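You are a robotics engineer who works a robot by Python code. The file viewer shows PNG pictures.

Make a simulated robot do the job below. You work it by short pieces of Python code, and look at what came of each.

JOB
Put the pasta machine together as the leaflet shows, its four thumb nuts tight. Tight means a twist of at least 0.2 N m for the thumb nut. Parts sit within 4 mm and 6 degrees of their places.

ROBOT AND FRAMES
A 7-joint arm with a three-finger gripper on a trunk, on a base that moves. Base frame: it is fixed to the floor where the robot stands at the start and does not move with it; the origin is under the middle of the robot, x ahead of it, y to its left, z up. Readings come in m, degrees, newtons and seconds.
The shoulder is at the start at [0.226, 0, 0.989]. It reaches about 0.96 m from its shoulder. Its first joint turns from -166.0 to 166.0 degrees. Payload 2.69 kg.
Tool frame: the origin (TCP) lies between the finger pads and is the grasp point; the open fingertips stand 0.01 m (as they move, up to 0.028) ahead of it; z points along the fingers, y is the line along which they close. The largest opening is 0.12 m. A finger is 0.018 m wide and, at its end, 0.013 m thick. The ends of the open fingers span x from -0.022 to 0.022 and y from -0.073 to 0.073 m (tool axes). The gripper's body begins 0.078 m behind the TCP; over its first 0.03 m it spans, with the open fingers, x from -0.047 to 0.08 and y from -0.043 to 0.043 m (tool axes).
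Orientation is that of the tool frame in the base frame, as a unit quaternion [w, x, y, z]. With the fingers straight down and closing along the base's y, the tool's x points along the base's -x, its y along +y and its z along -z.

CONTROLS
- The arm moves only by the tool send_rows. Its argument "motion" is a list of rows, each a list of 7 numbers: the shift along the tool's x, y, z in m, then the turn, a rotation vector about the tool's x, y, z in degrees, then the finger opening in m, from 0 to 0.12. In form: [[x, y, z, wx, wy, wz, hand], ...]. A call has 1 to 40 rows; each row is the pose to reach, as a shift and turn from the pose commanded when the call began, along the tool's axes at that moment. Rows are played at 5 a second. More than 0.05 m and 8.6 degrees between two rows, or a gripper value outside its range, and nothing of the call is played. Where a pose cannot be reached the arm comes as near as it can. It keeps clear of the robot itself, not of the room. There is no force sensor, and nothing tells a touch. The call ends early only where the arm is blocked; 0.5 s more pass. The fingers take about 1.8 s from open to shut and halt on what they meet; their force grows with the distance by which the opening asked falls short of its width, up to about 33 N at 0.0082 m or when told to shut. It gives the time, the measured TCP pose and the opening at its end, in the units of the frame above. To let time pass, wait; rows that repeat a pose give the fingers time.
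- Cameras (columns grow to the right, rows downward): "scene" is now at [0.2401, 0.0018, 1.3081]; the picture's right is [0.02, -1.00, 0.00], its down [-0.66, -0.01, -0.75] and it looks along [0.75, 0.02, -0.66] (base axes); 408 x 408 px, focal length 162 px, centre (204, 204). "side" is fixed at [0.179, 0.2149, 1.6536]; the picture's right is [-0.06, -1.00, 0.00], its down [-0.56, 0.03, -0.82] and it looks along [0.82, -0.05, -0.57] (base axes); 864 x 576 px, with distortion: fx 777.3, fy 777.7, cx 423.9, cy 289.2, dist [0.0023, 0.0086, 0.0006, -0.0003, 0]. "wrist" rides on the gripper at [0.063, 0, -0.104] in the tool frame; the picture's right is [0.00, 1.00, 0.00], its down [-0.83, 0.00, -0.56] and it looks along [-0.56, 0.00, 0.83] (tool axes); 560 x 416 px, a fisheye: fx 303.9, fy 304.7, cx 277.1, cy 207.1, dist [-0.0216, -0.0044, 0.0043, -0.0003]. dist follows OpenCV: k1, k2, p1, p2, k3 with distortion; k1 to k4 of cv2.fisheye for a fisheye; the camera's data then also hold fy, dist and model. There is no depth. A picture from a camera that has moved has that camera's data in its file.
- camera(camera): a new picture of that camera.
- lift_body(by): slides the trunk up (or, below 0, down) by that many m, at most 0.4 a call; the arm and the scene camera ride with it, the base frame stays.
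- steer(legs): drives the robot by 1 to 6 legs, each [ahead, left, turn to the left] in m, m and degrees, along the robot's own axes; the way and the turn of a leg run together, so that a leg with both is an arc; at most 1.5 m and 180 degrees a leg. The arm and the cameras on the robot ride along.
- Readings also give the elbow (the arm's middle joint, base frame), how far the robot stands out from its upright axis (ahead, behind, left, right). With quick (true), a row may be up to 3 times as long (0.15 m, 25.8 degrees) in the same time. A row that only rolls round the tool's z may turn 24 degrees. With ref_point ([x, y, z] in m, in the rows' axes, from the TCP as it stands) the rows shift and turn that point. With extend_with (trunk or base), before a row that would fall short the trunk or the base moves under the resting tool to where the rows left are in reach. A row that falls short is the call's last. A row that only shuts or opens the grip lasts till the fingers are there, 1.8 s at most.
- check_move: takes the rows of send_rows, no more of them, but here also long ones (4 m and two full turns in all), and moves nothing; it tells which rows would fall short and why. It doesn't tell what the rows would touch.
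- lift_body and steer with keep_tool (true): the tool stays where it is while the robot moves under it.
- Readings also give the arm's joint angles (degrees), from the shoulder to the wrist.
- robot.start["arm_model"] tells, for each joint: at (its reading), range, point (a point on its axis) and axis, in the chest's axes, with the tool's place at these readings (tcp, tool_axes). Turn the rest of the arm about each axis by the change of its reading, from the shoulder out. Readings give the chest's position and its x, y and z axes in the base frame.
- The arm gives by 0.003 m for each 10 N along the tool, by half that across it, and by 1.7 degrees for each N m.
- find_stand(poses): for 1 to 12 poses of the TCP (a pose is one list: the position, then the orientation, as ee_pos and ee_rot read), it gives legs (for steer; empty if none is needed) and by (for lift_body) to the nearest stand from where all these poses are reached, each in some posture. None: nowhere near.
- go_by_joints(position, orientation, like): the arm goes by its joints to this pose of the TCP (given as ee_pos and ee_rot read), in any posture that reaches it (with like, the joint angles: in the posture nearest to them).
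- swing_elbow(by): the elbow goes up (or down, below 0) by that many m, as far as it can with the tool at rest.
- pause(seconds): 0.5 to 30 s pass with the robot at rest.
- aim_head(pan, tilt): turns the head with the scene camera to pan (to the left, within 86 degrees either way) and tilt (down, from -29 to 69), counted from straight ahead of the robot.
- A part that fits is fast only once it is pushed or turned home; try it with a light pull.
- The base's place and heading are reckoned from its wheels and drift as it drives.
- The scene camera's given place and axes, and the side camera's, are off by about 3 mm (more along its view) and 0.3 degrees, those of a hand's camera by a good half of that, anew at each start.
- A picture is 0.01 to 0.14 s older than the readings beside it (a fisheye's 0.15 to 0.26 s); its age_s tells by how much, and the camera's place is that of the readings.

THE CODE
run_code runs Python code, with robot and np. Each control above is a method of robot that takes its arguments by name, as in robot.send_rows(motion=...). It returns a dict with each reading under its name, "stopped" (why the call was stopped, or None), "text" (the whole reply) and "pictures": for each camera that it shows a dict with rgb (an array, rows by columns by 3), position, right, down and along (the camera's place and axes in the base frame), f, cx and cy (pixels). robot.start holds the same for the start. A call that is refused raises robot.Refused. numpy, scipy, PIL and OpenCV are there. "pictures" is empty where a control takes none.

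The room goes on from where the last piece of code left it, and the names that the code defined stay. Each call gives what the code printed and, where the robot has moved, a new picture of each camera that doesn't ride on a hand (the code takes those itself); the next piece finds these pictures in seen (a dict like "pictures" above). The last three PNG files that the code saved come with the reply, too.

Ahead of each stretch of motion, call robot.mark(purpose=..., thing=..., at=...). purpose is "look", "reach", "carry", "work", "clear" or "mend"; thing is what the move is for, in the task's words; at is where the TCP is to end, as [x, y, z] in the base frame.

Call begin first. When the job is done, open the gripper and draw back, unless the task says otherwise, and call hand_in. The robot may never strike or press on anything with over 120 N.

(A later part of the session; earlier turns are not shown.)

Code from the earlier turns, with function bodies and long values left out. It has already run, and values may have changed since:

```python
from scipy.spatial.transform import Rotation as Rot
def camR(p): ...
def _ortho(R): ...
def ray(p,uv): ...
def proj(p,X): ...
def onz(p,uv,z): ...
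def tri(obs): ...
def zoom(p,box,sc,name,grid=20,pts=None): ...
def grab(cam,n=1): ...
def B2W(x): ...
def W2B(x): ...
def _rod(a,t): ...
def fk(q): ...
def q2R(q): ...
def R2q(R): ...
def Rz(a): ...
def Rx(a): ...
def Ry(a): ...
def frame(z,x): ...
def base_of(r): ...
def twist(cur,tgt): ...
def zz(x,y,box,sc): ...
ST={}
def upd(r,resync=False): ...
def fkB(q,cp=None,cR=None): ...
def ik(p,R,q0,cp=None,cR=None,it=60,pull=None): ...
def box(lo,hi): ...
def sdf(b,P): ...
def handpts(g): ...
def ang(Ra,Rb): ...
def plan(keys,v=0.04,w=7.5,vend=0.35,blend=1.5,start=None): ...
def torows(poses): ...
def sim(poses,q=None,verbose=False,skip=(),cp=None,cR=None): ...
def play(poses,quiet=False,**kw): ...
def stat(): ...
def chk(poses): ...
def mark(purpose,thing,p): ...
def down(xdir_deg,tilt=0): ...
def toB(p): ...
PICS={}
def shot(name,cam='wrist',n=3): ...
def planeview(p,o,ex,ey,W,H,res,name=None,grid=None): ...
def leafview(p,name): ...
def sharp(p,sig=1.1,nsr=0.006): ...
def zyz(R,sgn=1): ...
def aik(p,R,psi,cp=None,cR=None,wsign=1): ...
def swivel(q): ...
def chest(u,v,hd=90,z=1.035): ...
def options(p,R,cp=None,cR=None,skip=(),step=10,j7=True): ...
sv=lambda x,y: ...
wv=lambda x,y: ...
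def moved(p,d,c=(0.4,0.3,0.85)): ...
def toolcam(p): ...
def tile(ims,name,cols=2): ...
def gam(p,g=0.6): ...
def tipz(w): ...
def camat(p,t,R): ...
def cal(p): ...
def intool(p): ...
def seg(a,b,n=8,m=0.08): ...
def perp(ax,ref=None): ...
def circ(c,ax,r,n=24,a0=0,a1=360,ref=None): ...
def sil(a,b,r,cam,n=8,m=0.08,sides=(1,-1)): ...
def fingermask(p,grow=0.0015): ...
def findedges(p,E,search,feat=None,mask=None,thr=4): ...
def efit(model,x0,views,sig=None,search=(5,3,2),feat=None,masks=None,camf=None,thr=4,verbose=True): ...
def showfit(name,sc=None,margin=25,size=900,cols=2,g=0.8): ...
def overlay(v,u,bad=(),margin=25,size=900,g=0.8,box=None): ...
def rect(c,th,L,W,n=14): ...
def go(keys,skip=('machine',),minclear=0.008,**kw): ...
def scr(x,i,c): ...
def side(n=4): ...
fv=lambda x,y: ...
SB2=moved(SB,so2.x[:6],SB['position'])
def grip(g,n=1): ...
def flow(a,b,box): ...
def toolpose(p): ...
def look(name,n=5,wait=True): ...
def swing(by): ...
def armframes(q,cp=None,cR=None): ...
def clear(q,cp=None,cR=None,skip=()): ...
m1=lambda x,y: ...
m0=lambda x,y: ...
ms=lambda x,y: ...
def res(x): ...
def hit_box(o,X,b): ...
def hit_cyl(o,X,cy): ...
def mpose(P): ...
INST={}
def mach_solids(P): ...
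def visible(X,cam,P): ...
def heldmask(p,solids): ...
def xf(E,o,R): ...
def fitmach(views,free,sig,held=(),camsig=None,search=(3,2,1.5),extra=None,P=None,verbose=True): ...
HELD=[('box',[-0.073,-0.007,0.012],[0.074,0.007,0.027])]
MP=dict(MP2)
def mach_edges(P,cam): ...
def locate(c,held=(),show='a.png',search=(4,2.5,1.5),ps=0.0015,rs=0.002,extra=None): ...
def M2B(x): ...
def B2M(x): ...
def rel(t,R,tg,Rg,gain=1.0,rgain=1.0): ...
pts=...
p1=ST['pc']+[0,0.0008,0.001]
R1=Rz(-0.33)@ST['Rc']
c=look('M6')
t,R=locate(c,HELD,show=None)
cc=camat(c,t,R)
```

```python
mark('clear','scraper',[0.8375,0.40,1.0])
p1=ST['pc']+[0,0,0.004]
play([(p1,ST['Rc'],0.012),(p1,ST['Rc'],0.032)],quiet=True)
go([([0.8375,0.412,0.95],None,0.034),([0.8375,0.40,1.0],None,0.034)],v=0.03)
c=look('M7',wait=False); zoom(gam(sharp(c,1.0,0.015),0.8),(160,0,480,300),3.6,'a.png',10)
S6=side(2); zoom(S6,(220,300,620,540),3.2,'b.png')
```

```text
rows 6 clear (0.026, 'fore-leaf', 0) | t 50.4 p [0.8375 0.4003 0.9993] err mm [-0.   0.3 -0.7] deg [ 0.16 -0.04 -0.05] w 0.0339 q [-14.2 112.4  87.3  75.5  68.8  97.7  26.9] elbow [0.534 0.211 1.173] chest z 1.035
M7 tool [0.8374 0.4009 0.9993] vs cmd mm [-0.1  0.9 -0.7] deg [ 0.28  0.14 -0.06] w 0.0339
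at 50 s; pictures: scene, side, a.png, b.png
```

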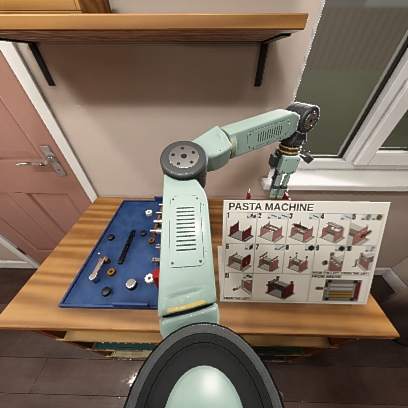

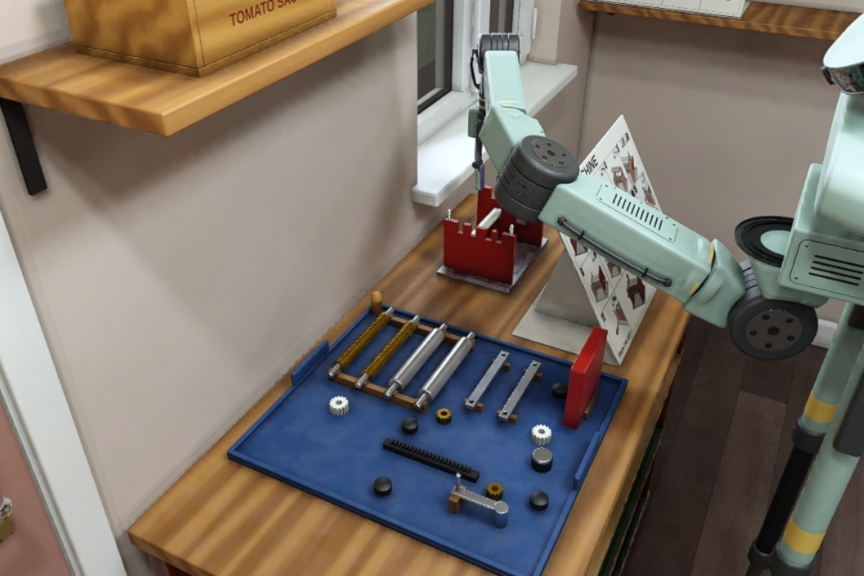

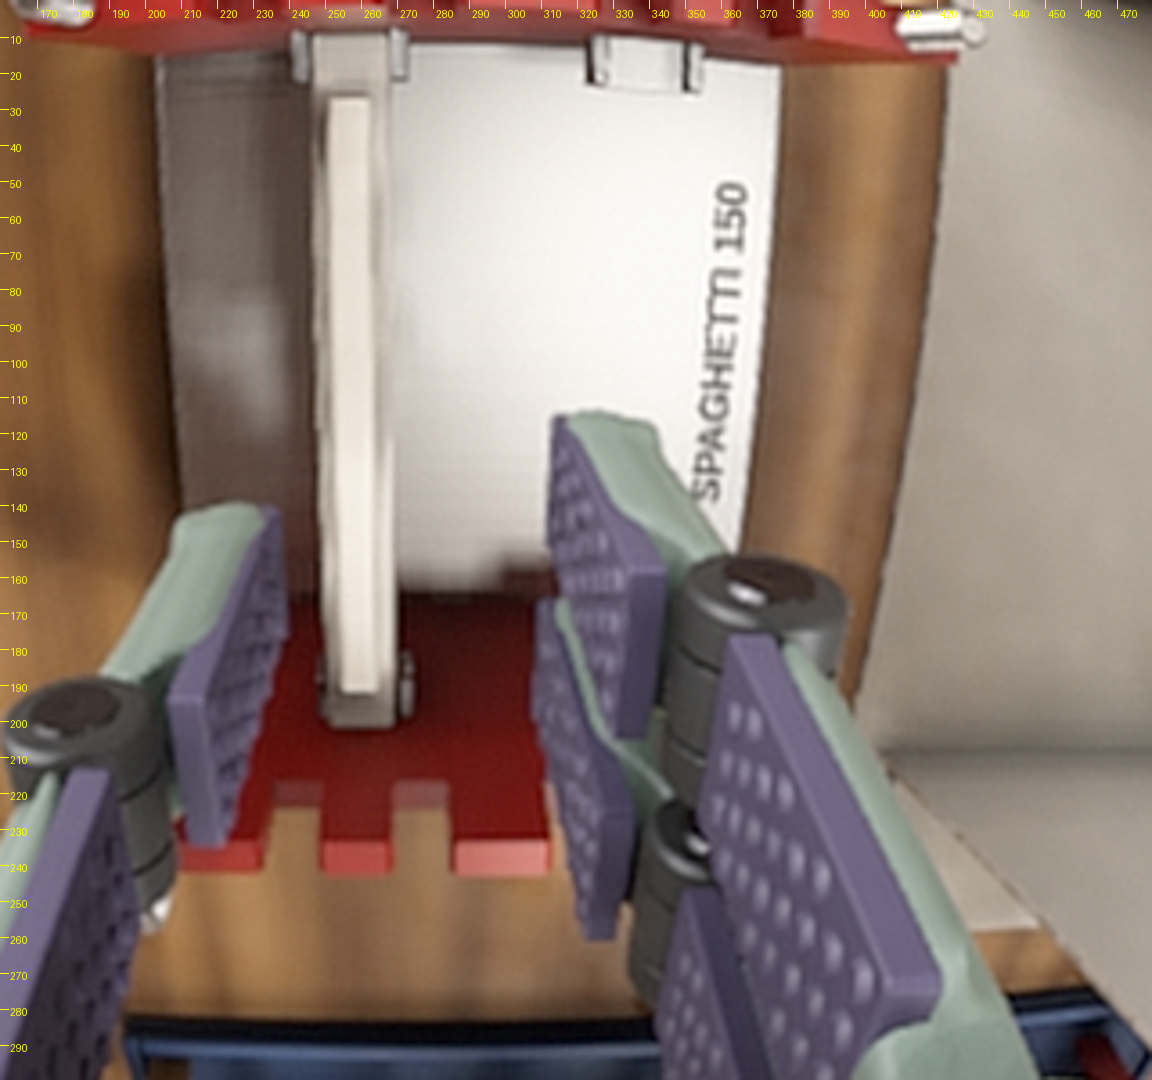

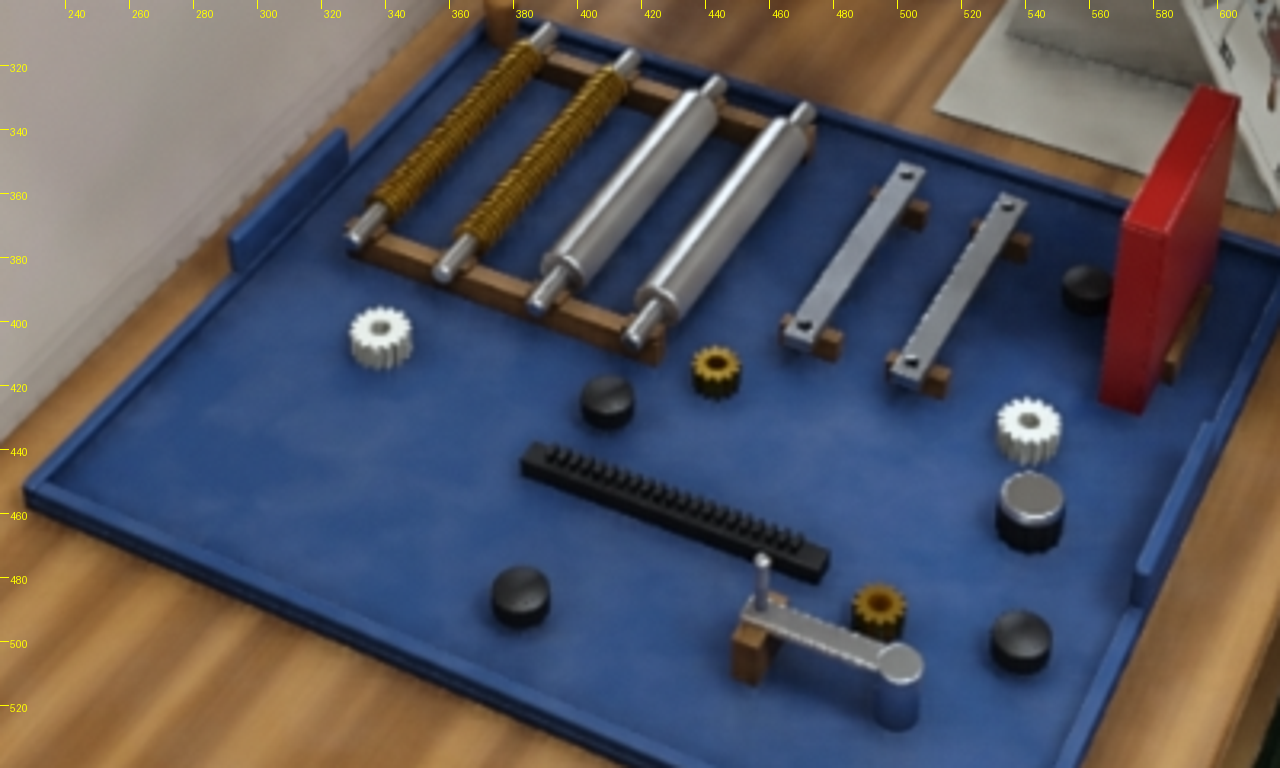

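```python
INST['scraper']=('box',[-0.073,MP['c1']-0.007,-0.049],[0.073,MP['c1']+0.007,-0.035])
t,R=locate(cal('M7'),show=None); cc=camat(PICS['M7'],t,R)
x=efit(lambda x,i,c:xf(rect([x[0],x[1],x[2]],x[3],0.146,0.014),*mpose(MP)),[0,0.0248,-0.039,0],[cc],[.003,.003,.004,2],search=(3,2))
Sx=dict(SB2); cb=onz(SB2,[sv(586,514),sv(601,497),sv(920,641),sv(934,620)],0.8375); print(cb,cb.mean(0))
mark('reach','comb',[0.2865,0.251,0.857])
go([([0.70,0.40,1.0],down(5),None),([0.45,0.33,0.98],down(55),None),([0.2865,0.251,0.925],down(90.3),0.034),([0.2865,0.251,0.895],None,None,0.6)])
c=look('T5')
x=efit(lambda x,i,c:rect([x[0],x[1],0.838],x[2],x[3],x[4]),[0.2865,0.251,90.3,0.146,0.0142],[c],[.01,.01,5,.003,.001],search=(8,4,2)); showfit('a.png',margin=40)
```

```text
locate: n 70 corr mm [-1.3  1.  -2.4] deg [-0.14 -0.02 -0.03] tool in frame [-0.0016  0.013   0.0628]
n 34 med px 0.26 x [-0.0005  0.0249 -0.0403 -0.3456] sd [0.0001 0.0001 0.0003 0.1097]
[[0.2797 0.3236 0.8375]
 [0.2906 0.3229 0.8375]
 [0.2802 0.1777 0.8375]
 [0.2923 0.1773 0.8375]] [0.2857 0.2504 0.8375]
rows 20 clear (0.062, 'fore-leaf', 0) | t 54.8 p [0.2843 0.2529 0.8936] err mm [-2.2  1.9 -1.4] deg [-0.04  0.16 -0.15] w 0.0339 q [-93.7 104.8  87.  107.4  75.   88.5 -13.9] elbow [ 0.231 -0.106  1.131] chest z 1.036
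T5 tool [0.2852 0.2525 0.8936] vs cmd mm [-1.3  1.5 -1.4] deg [-0.18  0.12 -0.33] w 0.0339
n 36 med px 0.38 x [ 0.2869  0.2494 90.0779  0.1453  0.0132] sd [0.0001 0.0001 0.0822 0.0002 0.0001]
at 55 s; pictures: scene, side, a.png
```

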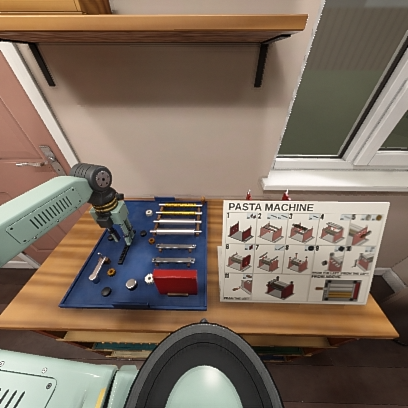

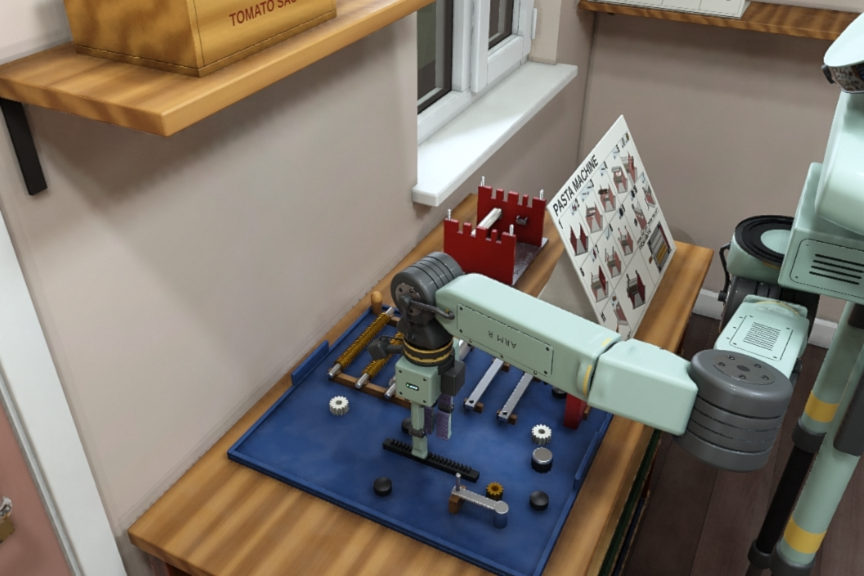

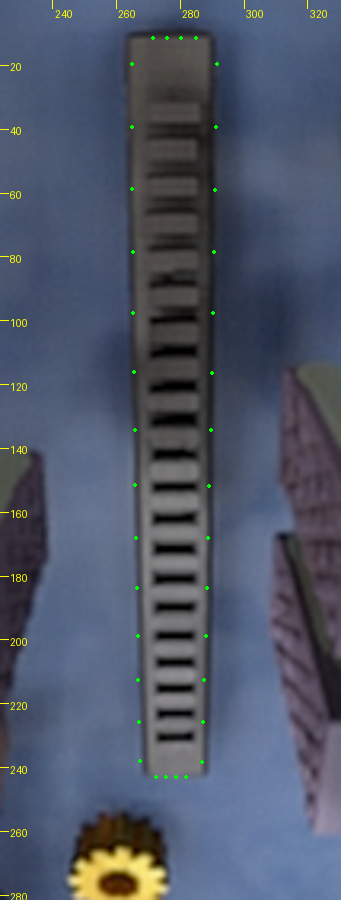

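```python
blue=lambda im:im[...,2]-im[...,0]
x=efit(lambda x,i,c:rect([x[0],x[1],0.838],x[2],x[3],x[4]),[0.2867,0.2496,90.5,0.146,0.013],[c],[.01,.01,5,.003,.002],search=(3,2),feat=blue,thr=2)
mark('reach','comb',[x[0],x[1],0.857])
p1,R1=rel(c['t'],c['Rt'],[x[0],x[1],0.857],down(x[2]))
go([(p1+[0,0,0.02],R1,0.03),(p1,R1,0.026)],v=0.018,blend=1.0); grip(0.0)
c=look('T6',wait=False); ci=intool('T6')
x=efit(lambda x,i,c:rect([x[0],x[1],x[2]],x[3],0.146,x[4]),[0,0,0.019,0,0.013],[ci],[.003,.003,.001,2,.001],search=(4,2),masks=[None],feat=blue,thr=2); showfit('a.png',margin=40)
```

```text
n 36 med px 0.08 x [ 0.2871  0.2501 90.7413  0.1466  0.0137] sd [0.     0.0001 0.059  0.0002 0.0001]
rows 4 clear (0.112, 'hand-bench', 3) | t 56.4 p [0.2881 0.2505 0.8567] err mm [-0.3  2.  -1.7] deg [ 0.21 -0.36 -0.  ] w 0.0266 q [-94.1 102.3  90.2 109.4  78.2  85.2 -15.9] elbow [ 0.229 -0.106  1.112] chest z 1.036
t 57.4 p [0.2882 0.2507 0.8566] err mm [-0.2  2.1 -1.8] deg [ 0.21 -0.36 -0.  ] w 0.0139 q [-94.1 102.3  90.2 109.4  78.2  85.2 -15.9] elbow [ 0.229 -0.106  1.112] chest z 1.036
T6 tool [0.2881 0.25   0.8571] vs cmd mm [-0.3  1.4 -1.2] deg [ 0.   -0.25 -0.18] w 0.0139
n 24 med px 0.11 x [-0.0008  0.      0.0188 -0.1598  0.0138] sd [0.001  0.     0.0009 0.053  0.0001]
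at 57 s; pictures: scene, side, a.png
```

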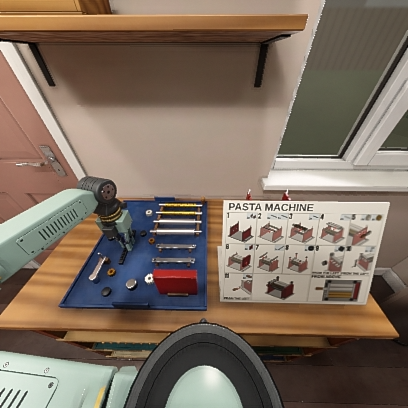

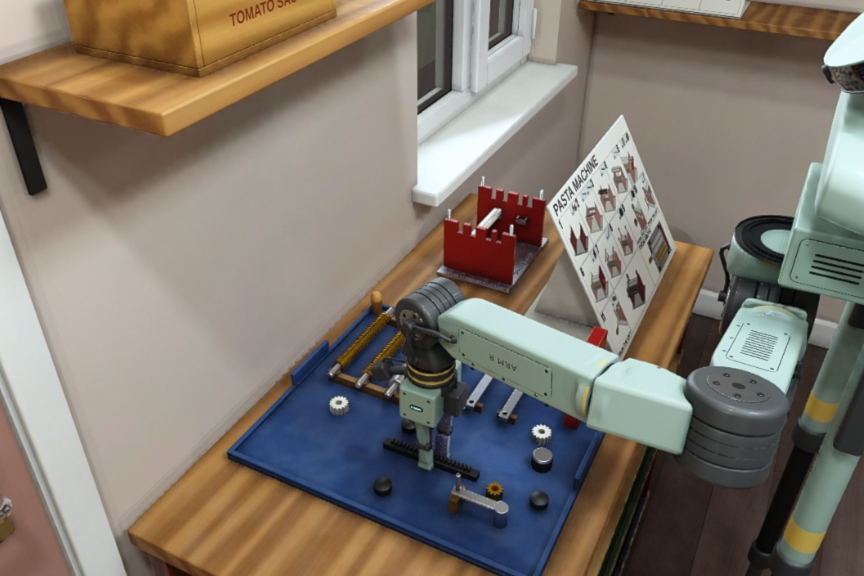

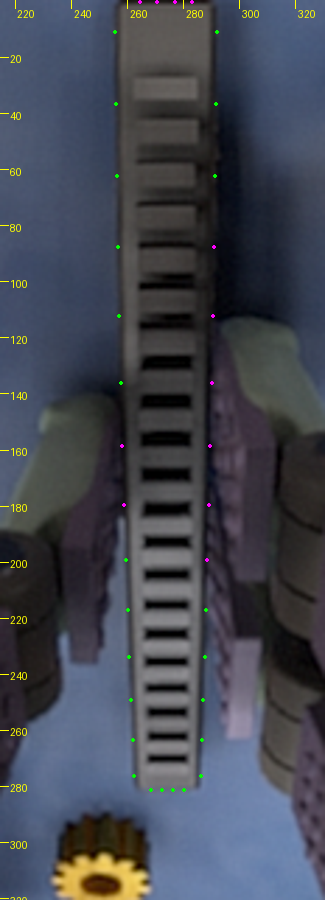

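```python
print(swivel(ST['q']),swivel(PICS['M6']['q']),swivel(PICS['M7']['q']))
for z in (0.066,0.034,-0.022):
    print(z,[(psi,clear(aik(M2B([0,MP['c2'],z]),down(0),psi),skip=('machine',))) for psi in (70,75,80,85)])
HELD=[('box',[-0.073,-0.007,0.013],[0.074,0.007,0.028])]
mark('carry','comb',M2B([0,MP['c2'],-0.022]))
go([([0.30,0.26,0.93],down(85),None),([0.50,0.36,1.0],down(30),None),([0.72,0.375,1.005],down(0),None)])
print(swivel(ST['q']))
```

```text
79.80383724649458 78.33803196955282 77.8562204111815
0.066 [(70, (0.084, 'fore-leaf')), (75, (0.073, 'fore-leaf')), (80, (0.062, 'fore-leaf')), (85, (0.05, 'fore-leaf'))]
0.034 [(70, (0.069, 'fore-leaf')), (75, (0.058, 'fore-leaf')), (80, (0.047, 'fore-leaf')), (85, (0.037, 'fore-leaf'))]
-0.022 [(70, (0.04, 'fore-leaf')), (75, (0.031, 'fore-leaf')), (80, (0.022, 'fore-leaf')), (85, (0.014, 'fore-leaf'))]
rows 18 clear (0.095, 'wrist-shelf', 15) | t 61.4 p [0.72   0.3748 1.0049] err mm [ 0.  -0.2 -0.1] deg [ 0.14 -0.08  0.13] w 0.0139 q [-33.8 111.4  80.   91.8  68.2  98.5  28.4] elbow [0.426 0.176 1.173] chest z 1.036
80.74609051288878
at 61 s; pictures: scene, side
```

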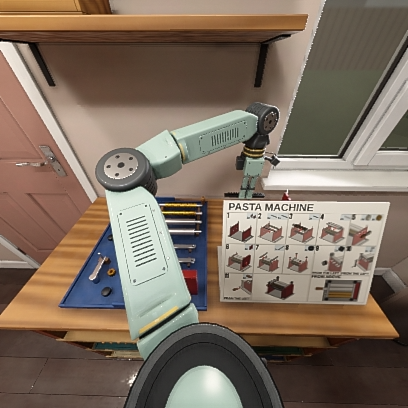

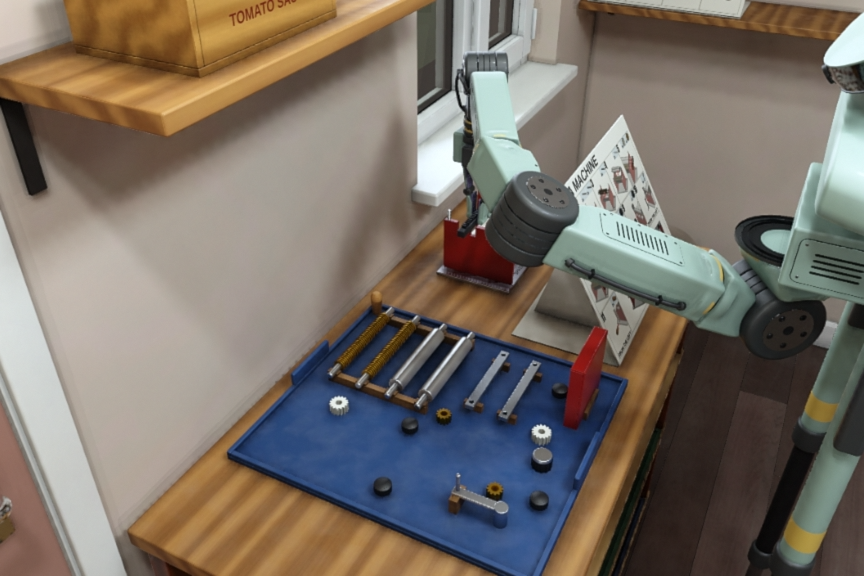

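```python
off=np.array([-0.0009,0.0021,0.0])
tg=M2B([0,MP['c2'],0.034])-off; Rg=Rx(-0.1)@down(MP['yaw'])
go([(tg+[-0.008,0,0.03],Rg,None),(tg,Rg,None,0.4)],blend=1.2)
c=look('M8'); t,R=locate(c,HELD)
def rerr(R,Rg): return np.degrees(Rot.from_matrix(R@Rg.T).as_rotvec()).round(2)
print(rerr(R,down(MP['yaw'])))
x=efit(lambda x,i,c:rect([x[0],x[1],x[2]],x[3],0.146,x[4]),[0,0,0.018,0,0.014],[intool('M8')],[.003,.003,.001,2,.0005],search=(3,2),masks=[None])
```

```text
rows 8 clear (0.05, 'fore-leaf', 7) | t 63.2 p [0.8379 0.3575 0.9691] err mm [-0.6  0.7  1. ] deg [ 0.35 -0.05  0.16] w 0.0139 q [-18.2 110.2  85.7  88.1  70.   94.6  18.4] elbow [0.508 0.214 1.164] chest z 1.036
M8 tool [0.8381 0.3578 0.9683] vs cmd mm [-0.4  1.1  0.2] deg [0.3  0.07 0.09] w 0.0139
locate: n 52 corr mm [-0.5  0.7  0.4] deg [ 0.05  0.   -0.03] tool in frame [-0.0001 -0.0304  0.0345]
[0.25 0.07 0.06]
n 32 med px 0.17 x [ 0.      0.      0.0183 -0.0858  0.0134] sd [0.001  0.     0.0009 0.0522 0.0001]
at 64 s; pictures: scene, side, a.png
```

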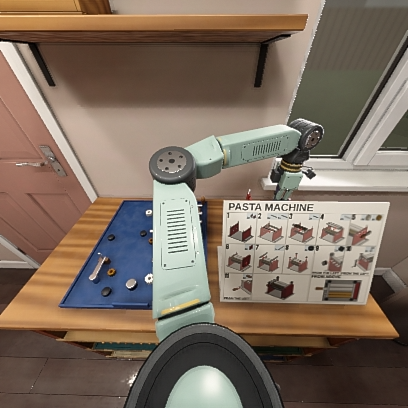

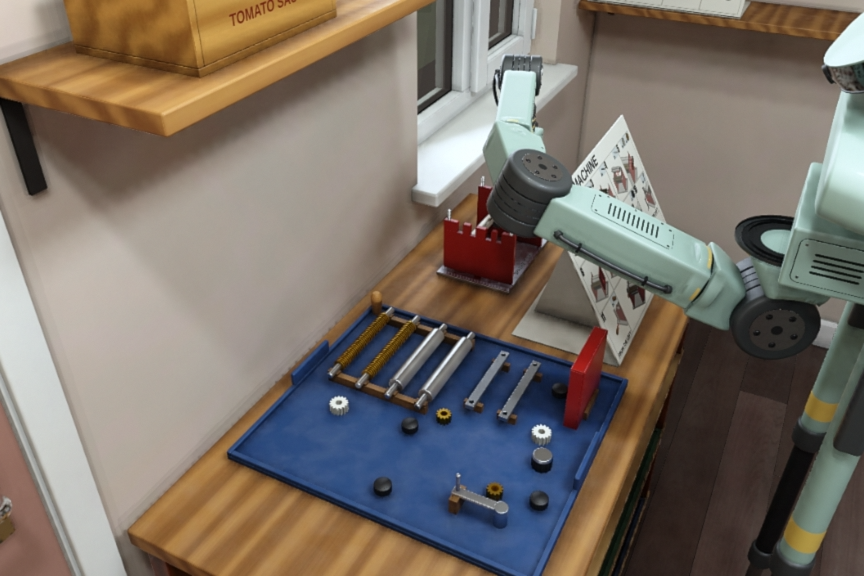

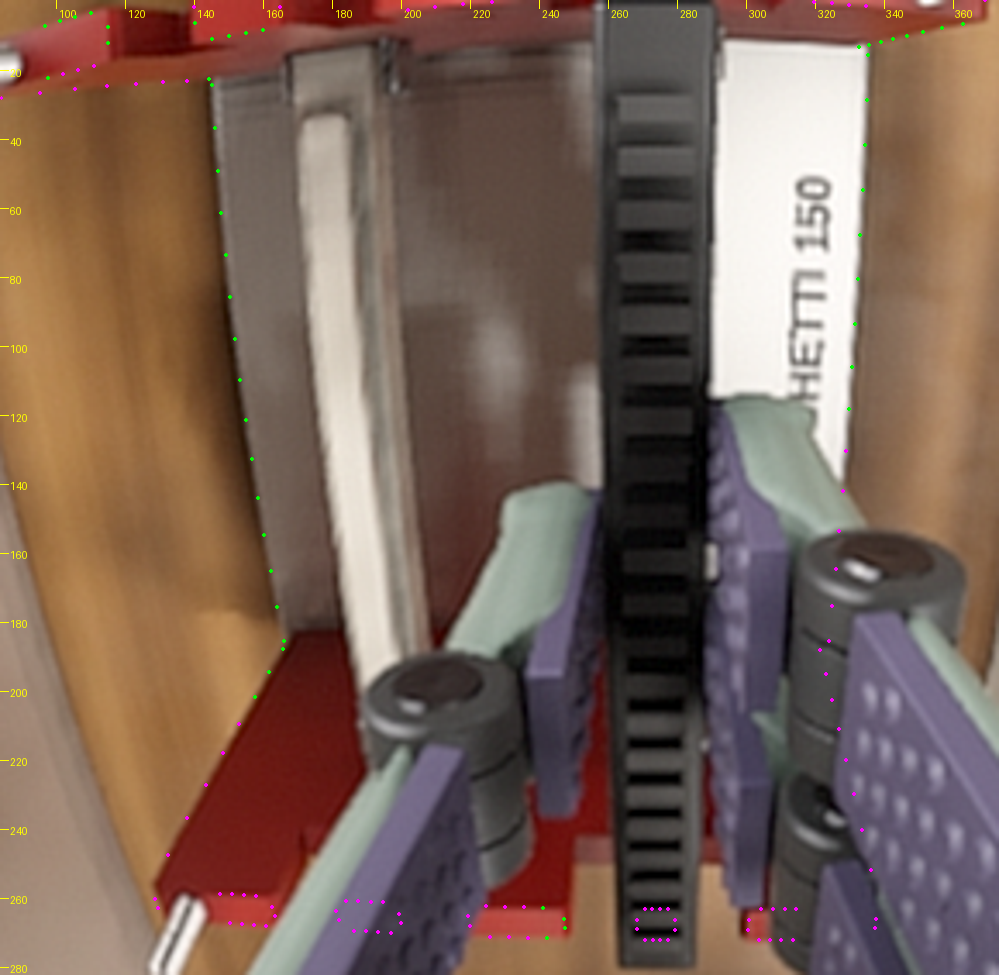

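```python
p1,R1=rel(t,R,M2B([-0.0002,MP['c2'],-0.011]),down(MP['yaw']),rgain=0.5)
go([(p1,R1,None)],v=0.012,blend=1.0)
c=look('M9'); t,R=locate(c,HELD,show=None); cc=camat(c,t,R); print(rerr(R,down(MP['yaw'])))
pts=np.array([M2B([sx*x_,MP['c2']+y_,-0.044]) for sx in (1,-1) for x_ in (0.0743,0.064) for y_ in (-0.011,-0.008,0.008,0.011)])
tile([overlay(cc,proj(cc,pts),box=(235,235,315,310),size=700,g=0.55),overlay(cc,proj(cc,pts),box=(235,0,315,50),size=700,g=0.6)],'a.png')
```

```text
rows 6 clear (0.029, 'fore-leaf', 5) | t 65.2 p [0.8381 0.36   0.9218] err mm [-0.2  3.  -0.8] deg [ 0.47 -0.01  0.19] w 0.0139 q [-18.6 106.9  88.8  90.8  73.2  90.8  17.3] elbow [0.505 0.218 1.141] chest z 1.036
M9 tool [0.8382 0.3602 0.9222] vs cmd mm [-0.1  3.2 -0.4] deg [0.56 0.02 0.09] w 0.0139
locate: n 42 corr mm [-0.5  0.1 -0.2] deg [0.05 0.05 0.07] tool in frame [ 0.0001 -0.0287 -0.0122]
[0.4  0.04 0.14]
at 66 s; pictures: scene, side, a.png
```

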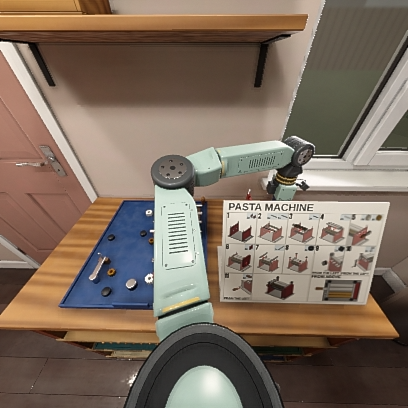

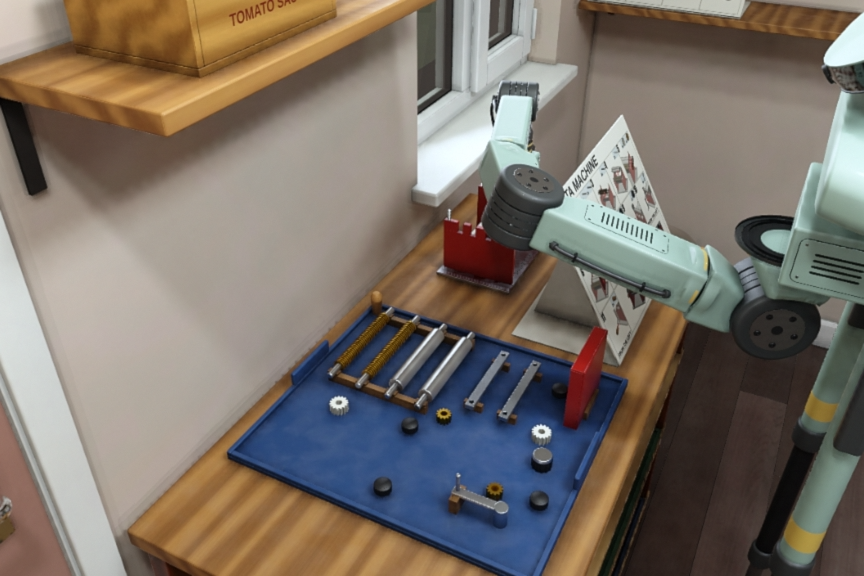

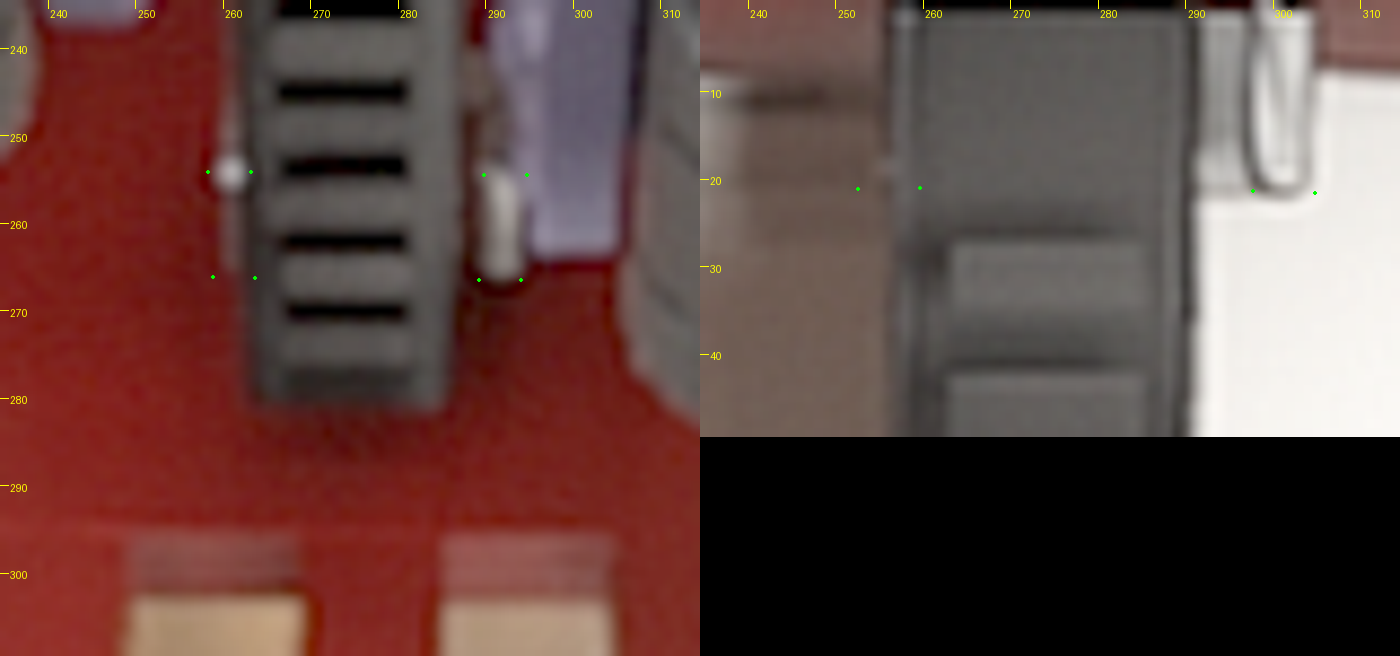

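```python
p1=ST['pc']+[0,-0.0017,-0.001]; R1=Rz(-0.2)@ST['Rc']
play([(p1,R1,0.0)]*2)
c=look('M10'); t,R=locate(c,HELD,show=None); cc=camat(c,t,R); print(rerr(R,down(MP['yaw'])))
tile([overlay(cc,proj(cc,pts),box=(235,235,315,310),size=700,g=0.55),overlay(cc,proj(cc,pts),box=(235,0,315,50),size=700,g=0.6)],'a.png')
e=B2M(t+R@[0,0,0.028]); print(e)
if abs(e[1]-MP['c2'])<0.0005:
    p1=ST['pc']+[0,MP['c2']-e[1],0]; dz=-0.0505-e[2]
    play([(p1+[0,0,dz*f],ST['Rc'],0.0) for f in (0.3,0.6,0.85,1)])
    c=look('M11'); t,R=locate(c,HELD,show=None); cc=camat(c,t,R); print(rerr(R,down(MP['yaw'])))
    tile([overlay(cc,proj(cc,pts),box=(235,235,315,310),size=700,g=0.55),overlay(cc,proj(cc,pts),box=(235,0,315,50),size=700,g=0.6)],'a.png')
```

```text
t 66.2 p [0.8391 0.3586 0.9219] err mm [0.7 3.3 0.3] deg [-0.11 -0.06 -0.19] w 0.0139 q [-18.6 106.8  88.7  90.8  72.9  91.   17.8] elbow [0.505 0.218 1.141] chest z 1.036
M10 tool [0.839  0.3587 0.9213] vs cmd mm [ 0.7  3.4 -0.3] deg [-0.06  0.13 -0.2 ] w 0.0139
locate: n 43 corr mm [-1.2 -0.2  0.8] deg [0.12 0.03 0.07] tool in frame [ 0.0002 -0.0304 -0.0121]
[-0.16  0.12 -0.37]
[ 0.0002 -0.0305 -0.0401]
t 67.8 p [0.8384 0.3578 0.9134] err mm [0.1 2.  2.2] deg [-0.05 -0.28  0.17] w 0.0139 q [-18.9 106.1  89.2  91.5  73.5  90.1  17.4] elbow [0.503 0.22  1.135] chest z 1.036
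M11 tool [0.8377 0.3579 0.9135] vs cmd mm [-0.7  2.1  2.4] deg [ 0.05 -0.27 -0.01] w 0.0139
locate: n 43 corr mm [-0.6  0.1 -0.2] deg [0.16 0.04 0.03] tool in frame [-0.0006 -0.031  -0.0208]
[-0.02 -0.26 -0.21]
at 68 s; pictures: scene, side, a.png
```

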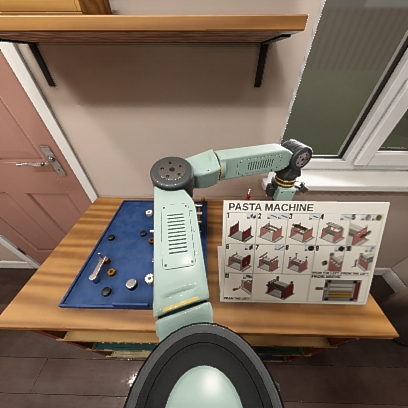

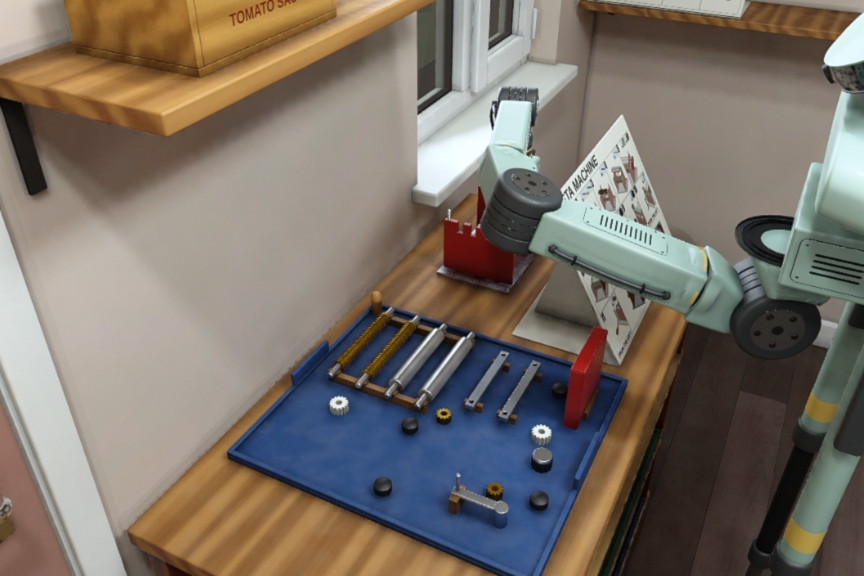

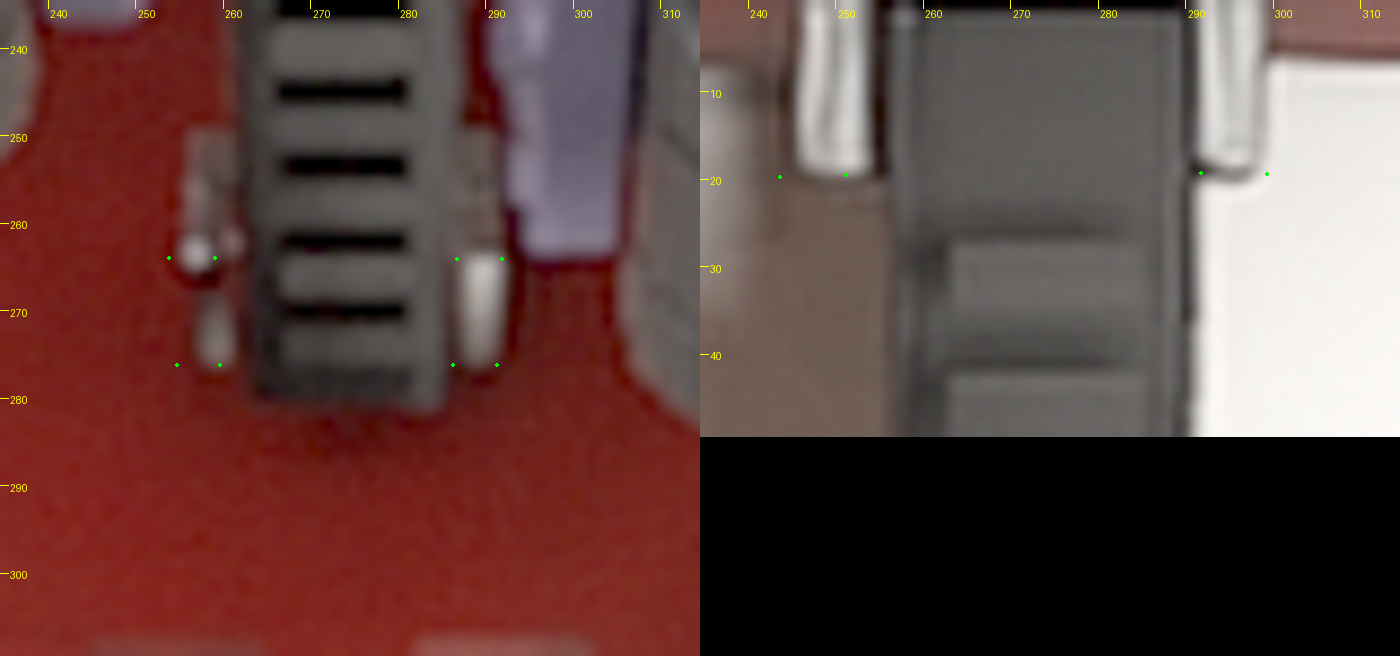

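```python
INST['comb']=('box',[-0.073,MP['c2']-0.007,-0.049],[0.073,MP['c2']+0.007,-0.034])
mark('clear','comb',[0.8375,0.36,1.0])
p1=ST['pc']+[0,0,0.002]
play([(p1,ST['Rc'],0.012),(p1,ST['Rc'],0.032)],quiet=True)
go([([0.838,0.357,0.96],None,0.036),([0.83,0.365,0.995],None,0.038)],v=0.035)
c=look('M12',wait=False); zoom(gam(sharp(c,1.0,0.015),0.8),(120,0,440,300),3,'b.png',10)
mark('reach','cutter',[0.46,0.413,0.872])
go([([0.68,0.39,1.0],down(0),None),([0.47,0.413,0.965],None,0.04),([0.462,0.413,0.935],None,None,0.6)])
c=look('T7'); zoom(gam(sharp(c,1.0,0.015),0.8),(120,0,440,300),4,'a.png',10)
```

```text
rows 6 clear (0.025, 'fore-leaf', 0) | t 70.4 p [0.83   0.3656 0.9955] err mm [0.  0.6 0.5] deg [ 0.11  0.   -0.08] w 0.0386 q [-18.4 111.7  84.2  84.7  68.5  97.4  21.4] elbow [0.509 0.21  1.171] chest z 1.036
M12 tool [0.8298 0.3666 0.9953] vs cmd mm [-0.2  1.6  0.3] deg [ 0.03  0.14 -0.08] w 0.0386
rows 14 clear (0.064, 'fore-leaf', 0) | t 73.5 p [0.4625 0.4136 0.9334] err mm [ 0.5  0.6 -1.6] deg [ 0.03 -0.11  0.02] w 0.039 q [-58.7 102.4  82.8  89.3  77.5  97.1  57.7] elbow [0.299 0.091 1.118] chest z 1.036
T7 tool [0.462  0.4133 0.9342] vs cmd mm [-0.   0.3 -0.8] deg [-0.02  0.01  0.09] w 0.039
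at 74 s; pictures: scene, side, b.png, a.png
```

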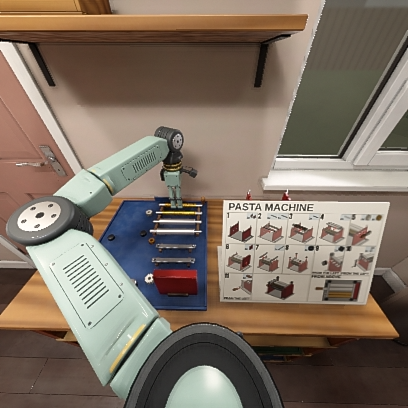

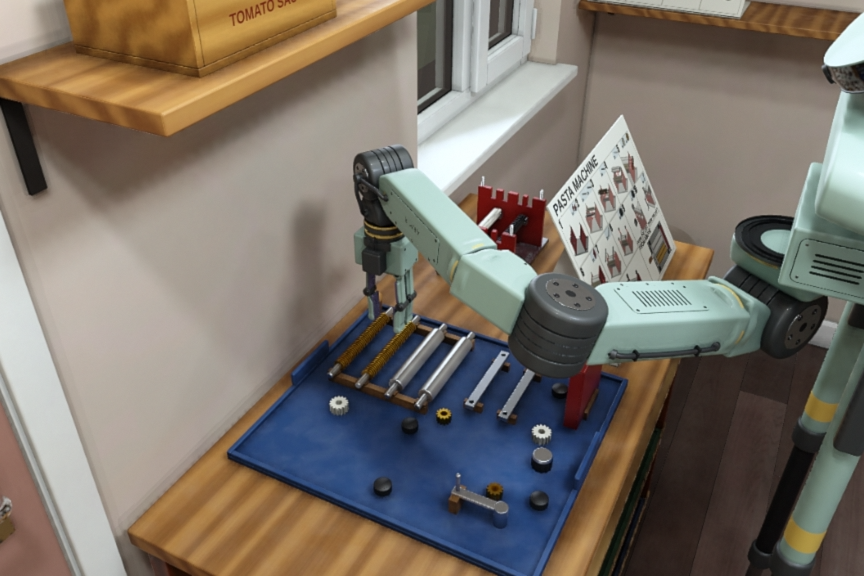

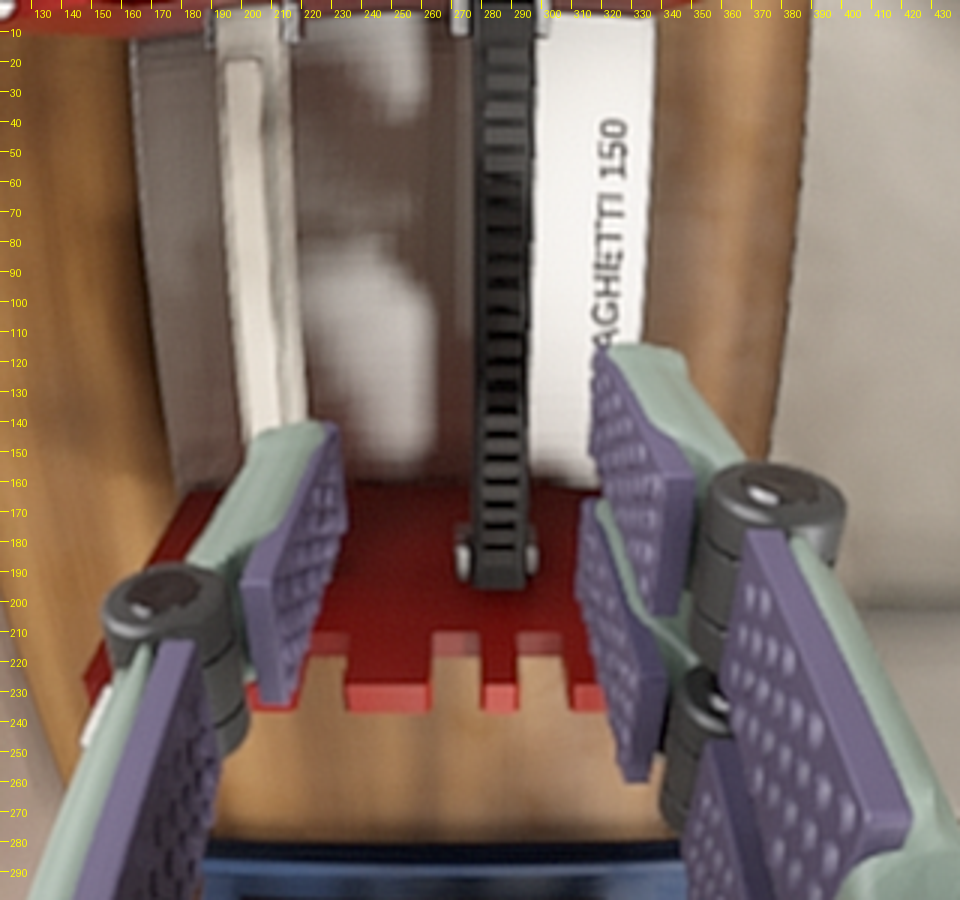

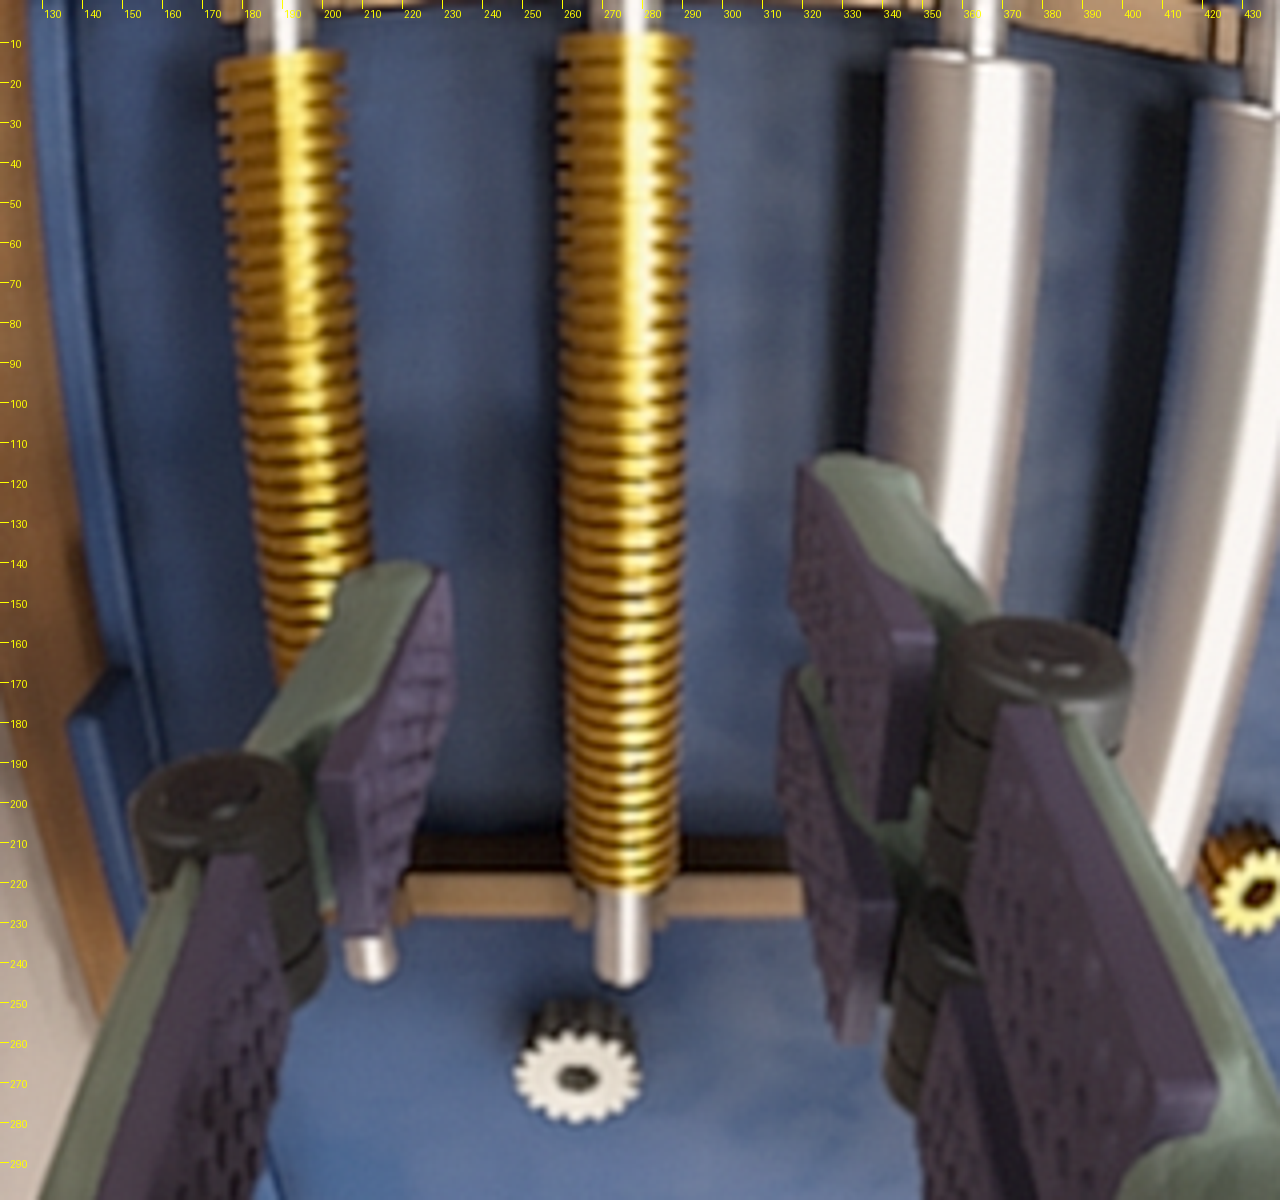

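```python
def roller_edges(c,th,r,hb,cam,ra=0.005,ha=0.1,pitch=0,axle=True):
    d=Rz(th)@Ry(pitch)@np.array([1.,0,0]); c=np.array(c); E=[sil(c-hb*d,c+hb*d,r,cam,16,0.03)]
    o=cam-c; up=o-d*(o@d)
    for s_ in (1,-1):
        E.append(circ(c+s_*hb*d,d,r,7,-55,55,ref=up))
        if axle: E+=[sil(c+s_*(hb+0.012)*d,c+s_*(ha-0.002)*d,ra,cam,4,0.1),circ(c+s_*ha*d,d,ra,3,-30,30,ref=up)]
    return np.vstack(E)
V=[cal('T7'),cal('R0'),cal('T3c')]
mk=[fingermask(V[0]),heldmask(V[1],[('box',[-0.073,-0.007,0.012],[0.074,0.007,0.027])]),fingermask(V[2])]
def mdl(x,i,cam): return np.vstack([roller_edges([x[k],x[4+k],x[8]],x[9],x[10 if k<2 else 11],x[12 if k<2 else 13],cam,x[14],x[15]) for k in range(4)])
x=efit(mdl,[0.461]*4+[0.4645,0.4125,0.3605,0.3085,0.848,0,0.01,0.0125,0.072,0.072,0.005,0.1]+[0]*18,V,[.004]*4+[.003]*4+[.003,1,.001,.001,.002,.002,.0005,.002]+([.0003]*3+[.001]*3)+([.001]*3+[.003]*3)*2,search=(4,2.5,1.5),masks=mk,camf=lambda x,i,v:moved(v,x[16+6*i:22+6*i],v['t']))
showfit('a.png',size=900,margin=5); RX=x.copy()
```

```text
n 288 med px 0.25 x [ 0.4617  0.4617  0.4614  0.4613  0.4651  0.4129  0.3605  0.3082  0.8468 -0.0241  0.0097  0.0127  0.0733  0.0738  0.0044  0.1011 -0.0001  0.      0.
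  0.      0.      0.0002  0.0008 -0.0009  0.0003 -0.0013 -0.0013 -0.0011  0.0007  0.0005 -0.0004  0.0011  0.0017  0.0003] sd [0.0003 0.0003 0.0004 0.0004 0.0003 0.0003 0.0003 0.0005 0.0007 0.0709 0.0001 0.0001 0.0002 0.0003 0.0001 0.0003 0.0003 0.0003 0.0003 0.001  0.001  0.0009
 0.0005 0.0005 0.0005 0.0025 0.0024 0.0014 0.0009 0.0004 0.0005 0.0021 0.0022 0.0021]
at 74 s; pictures: a.png
```

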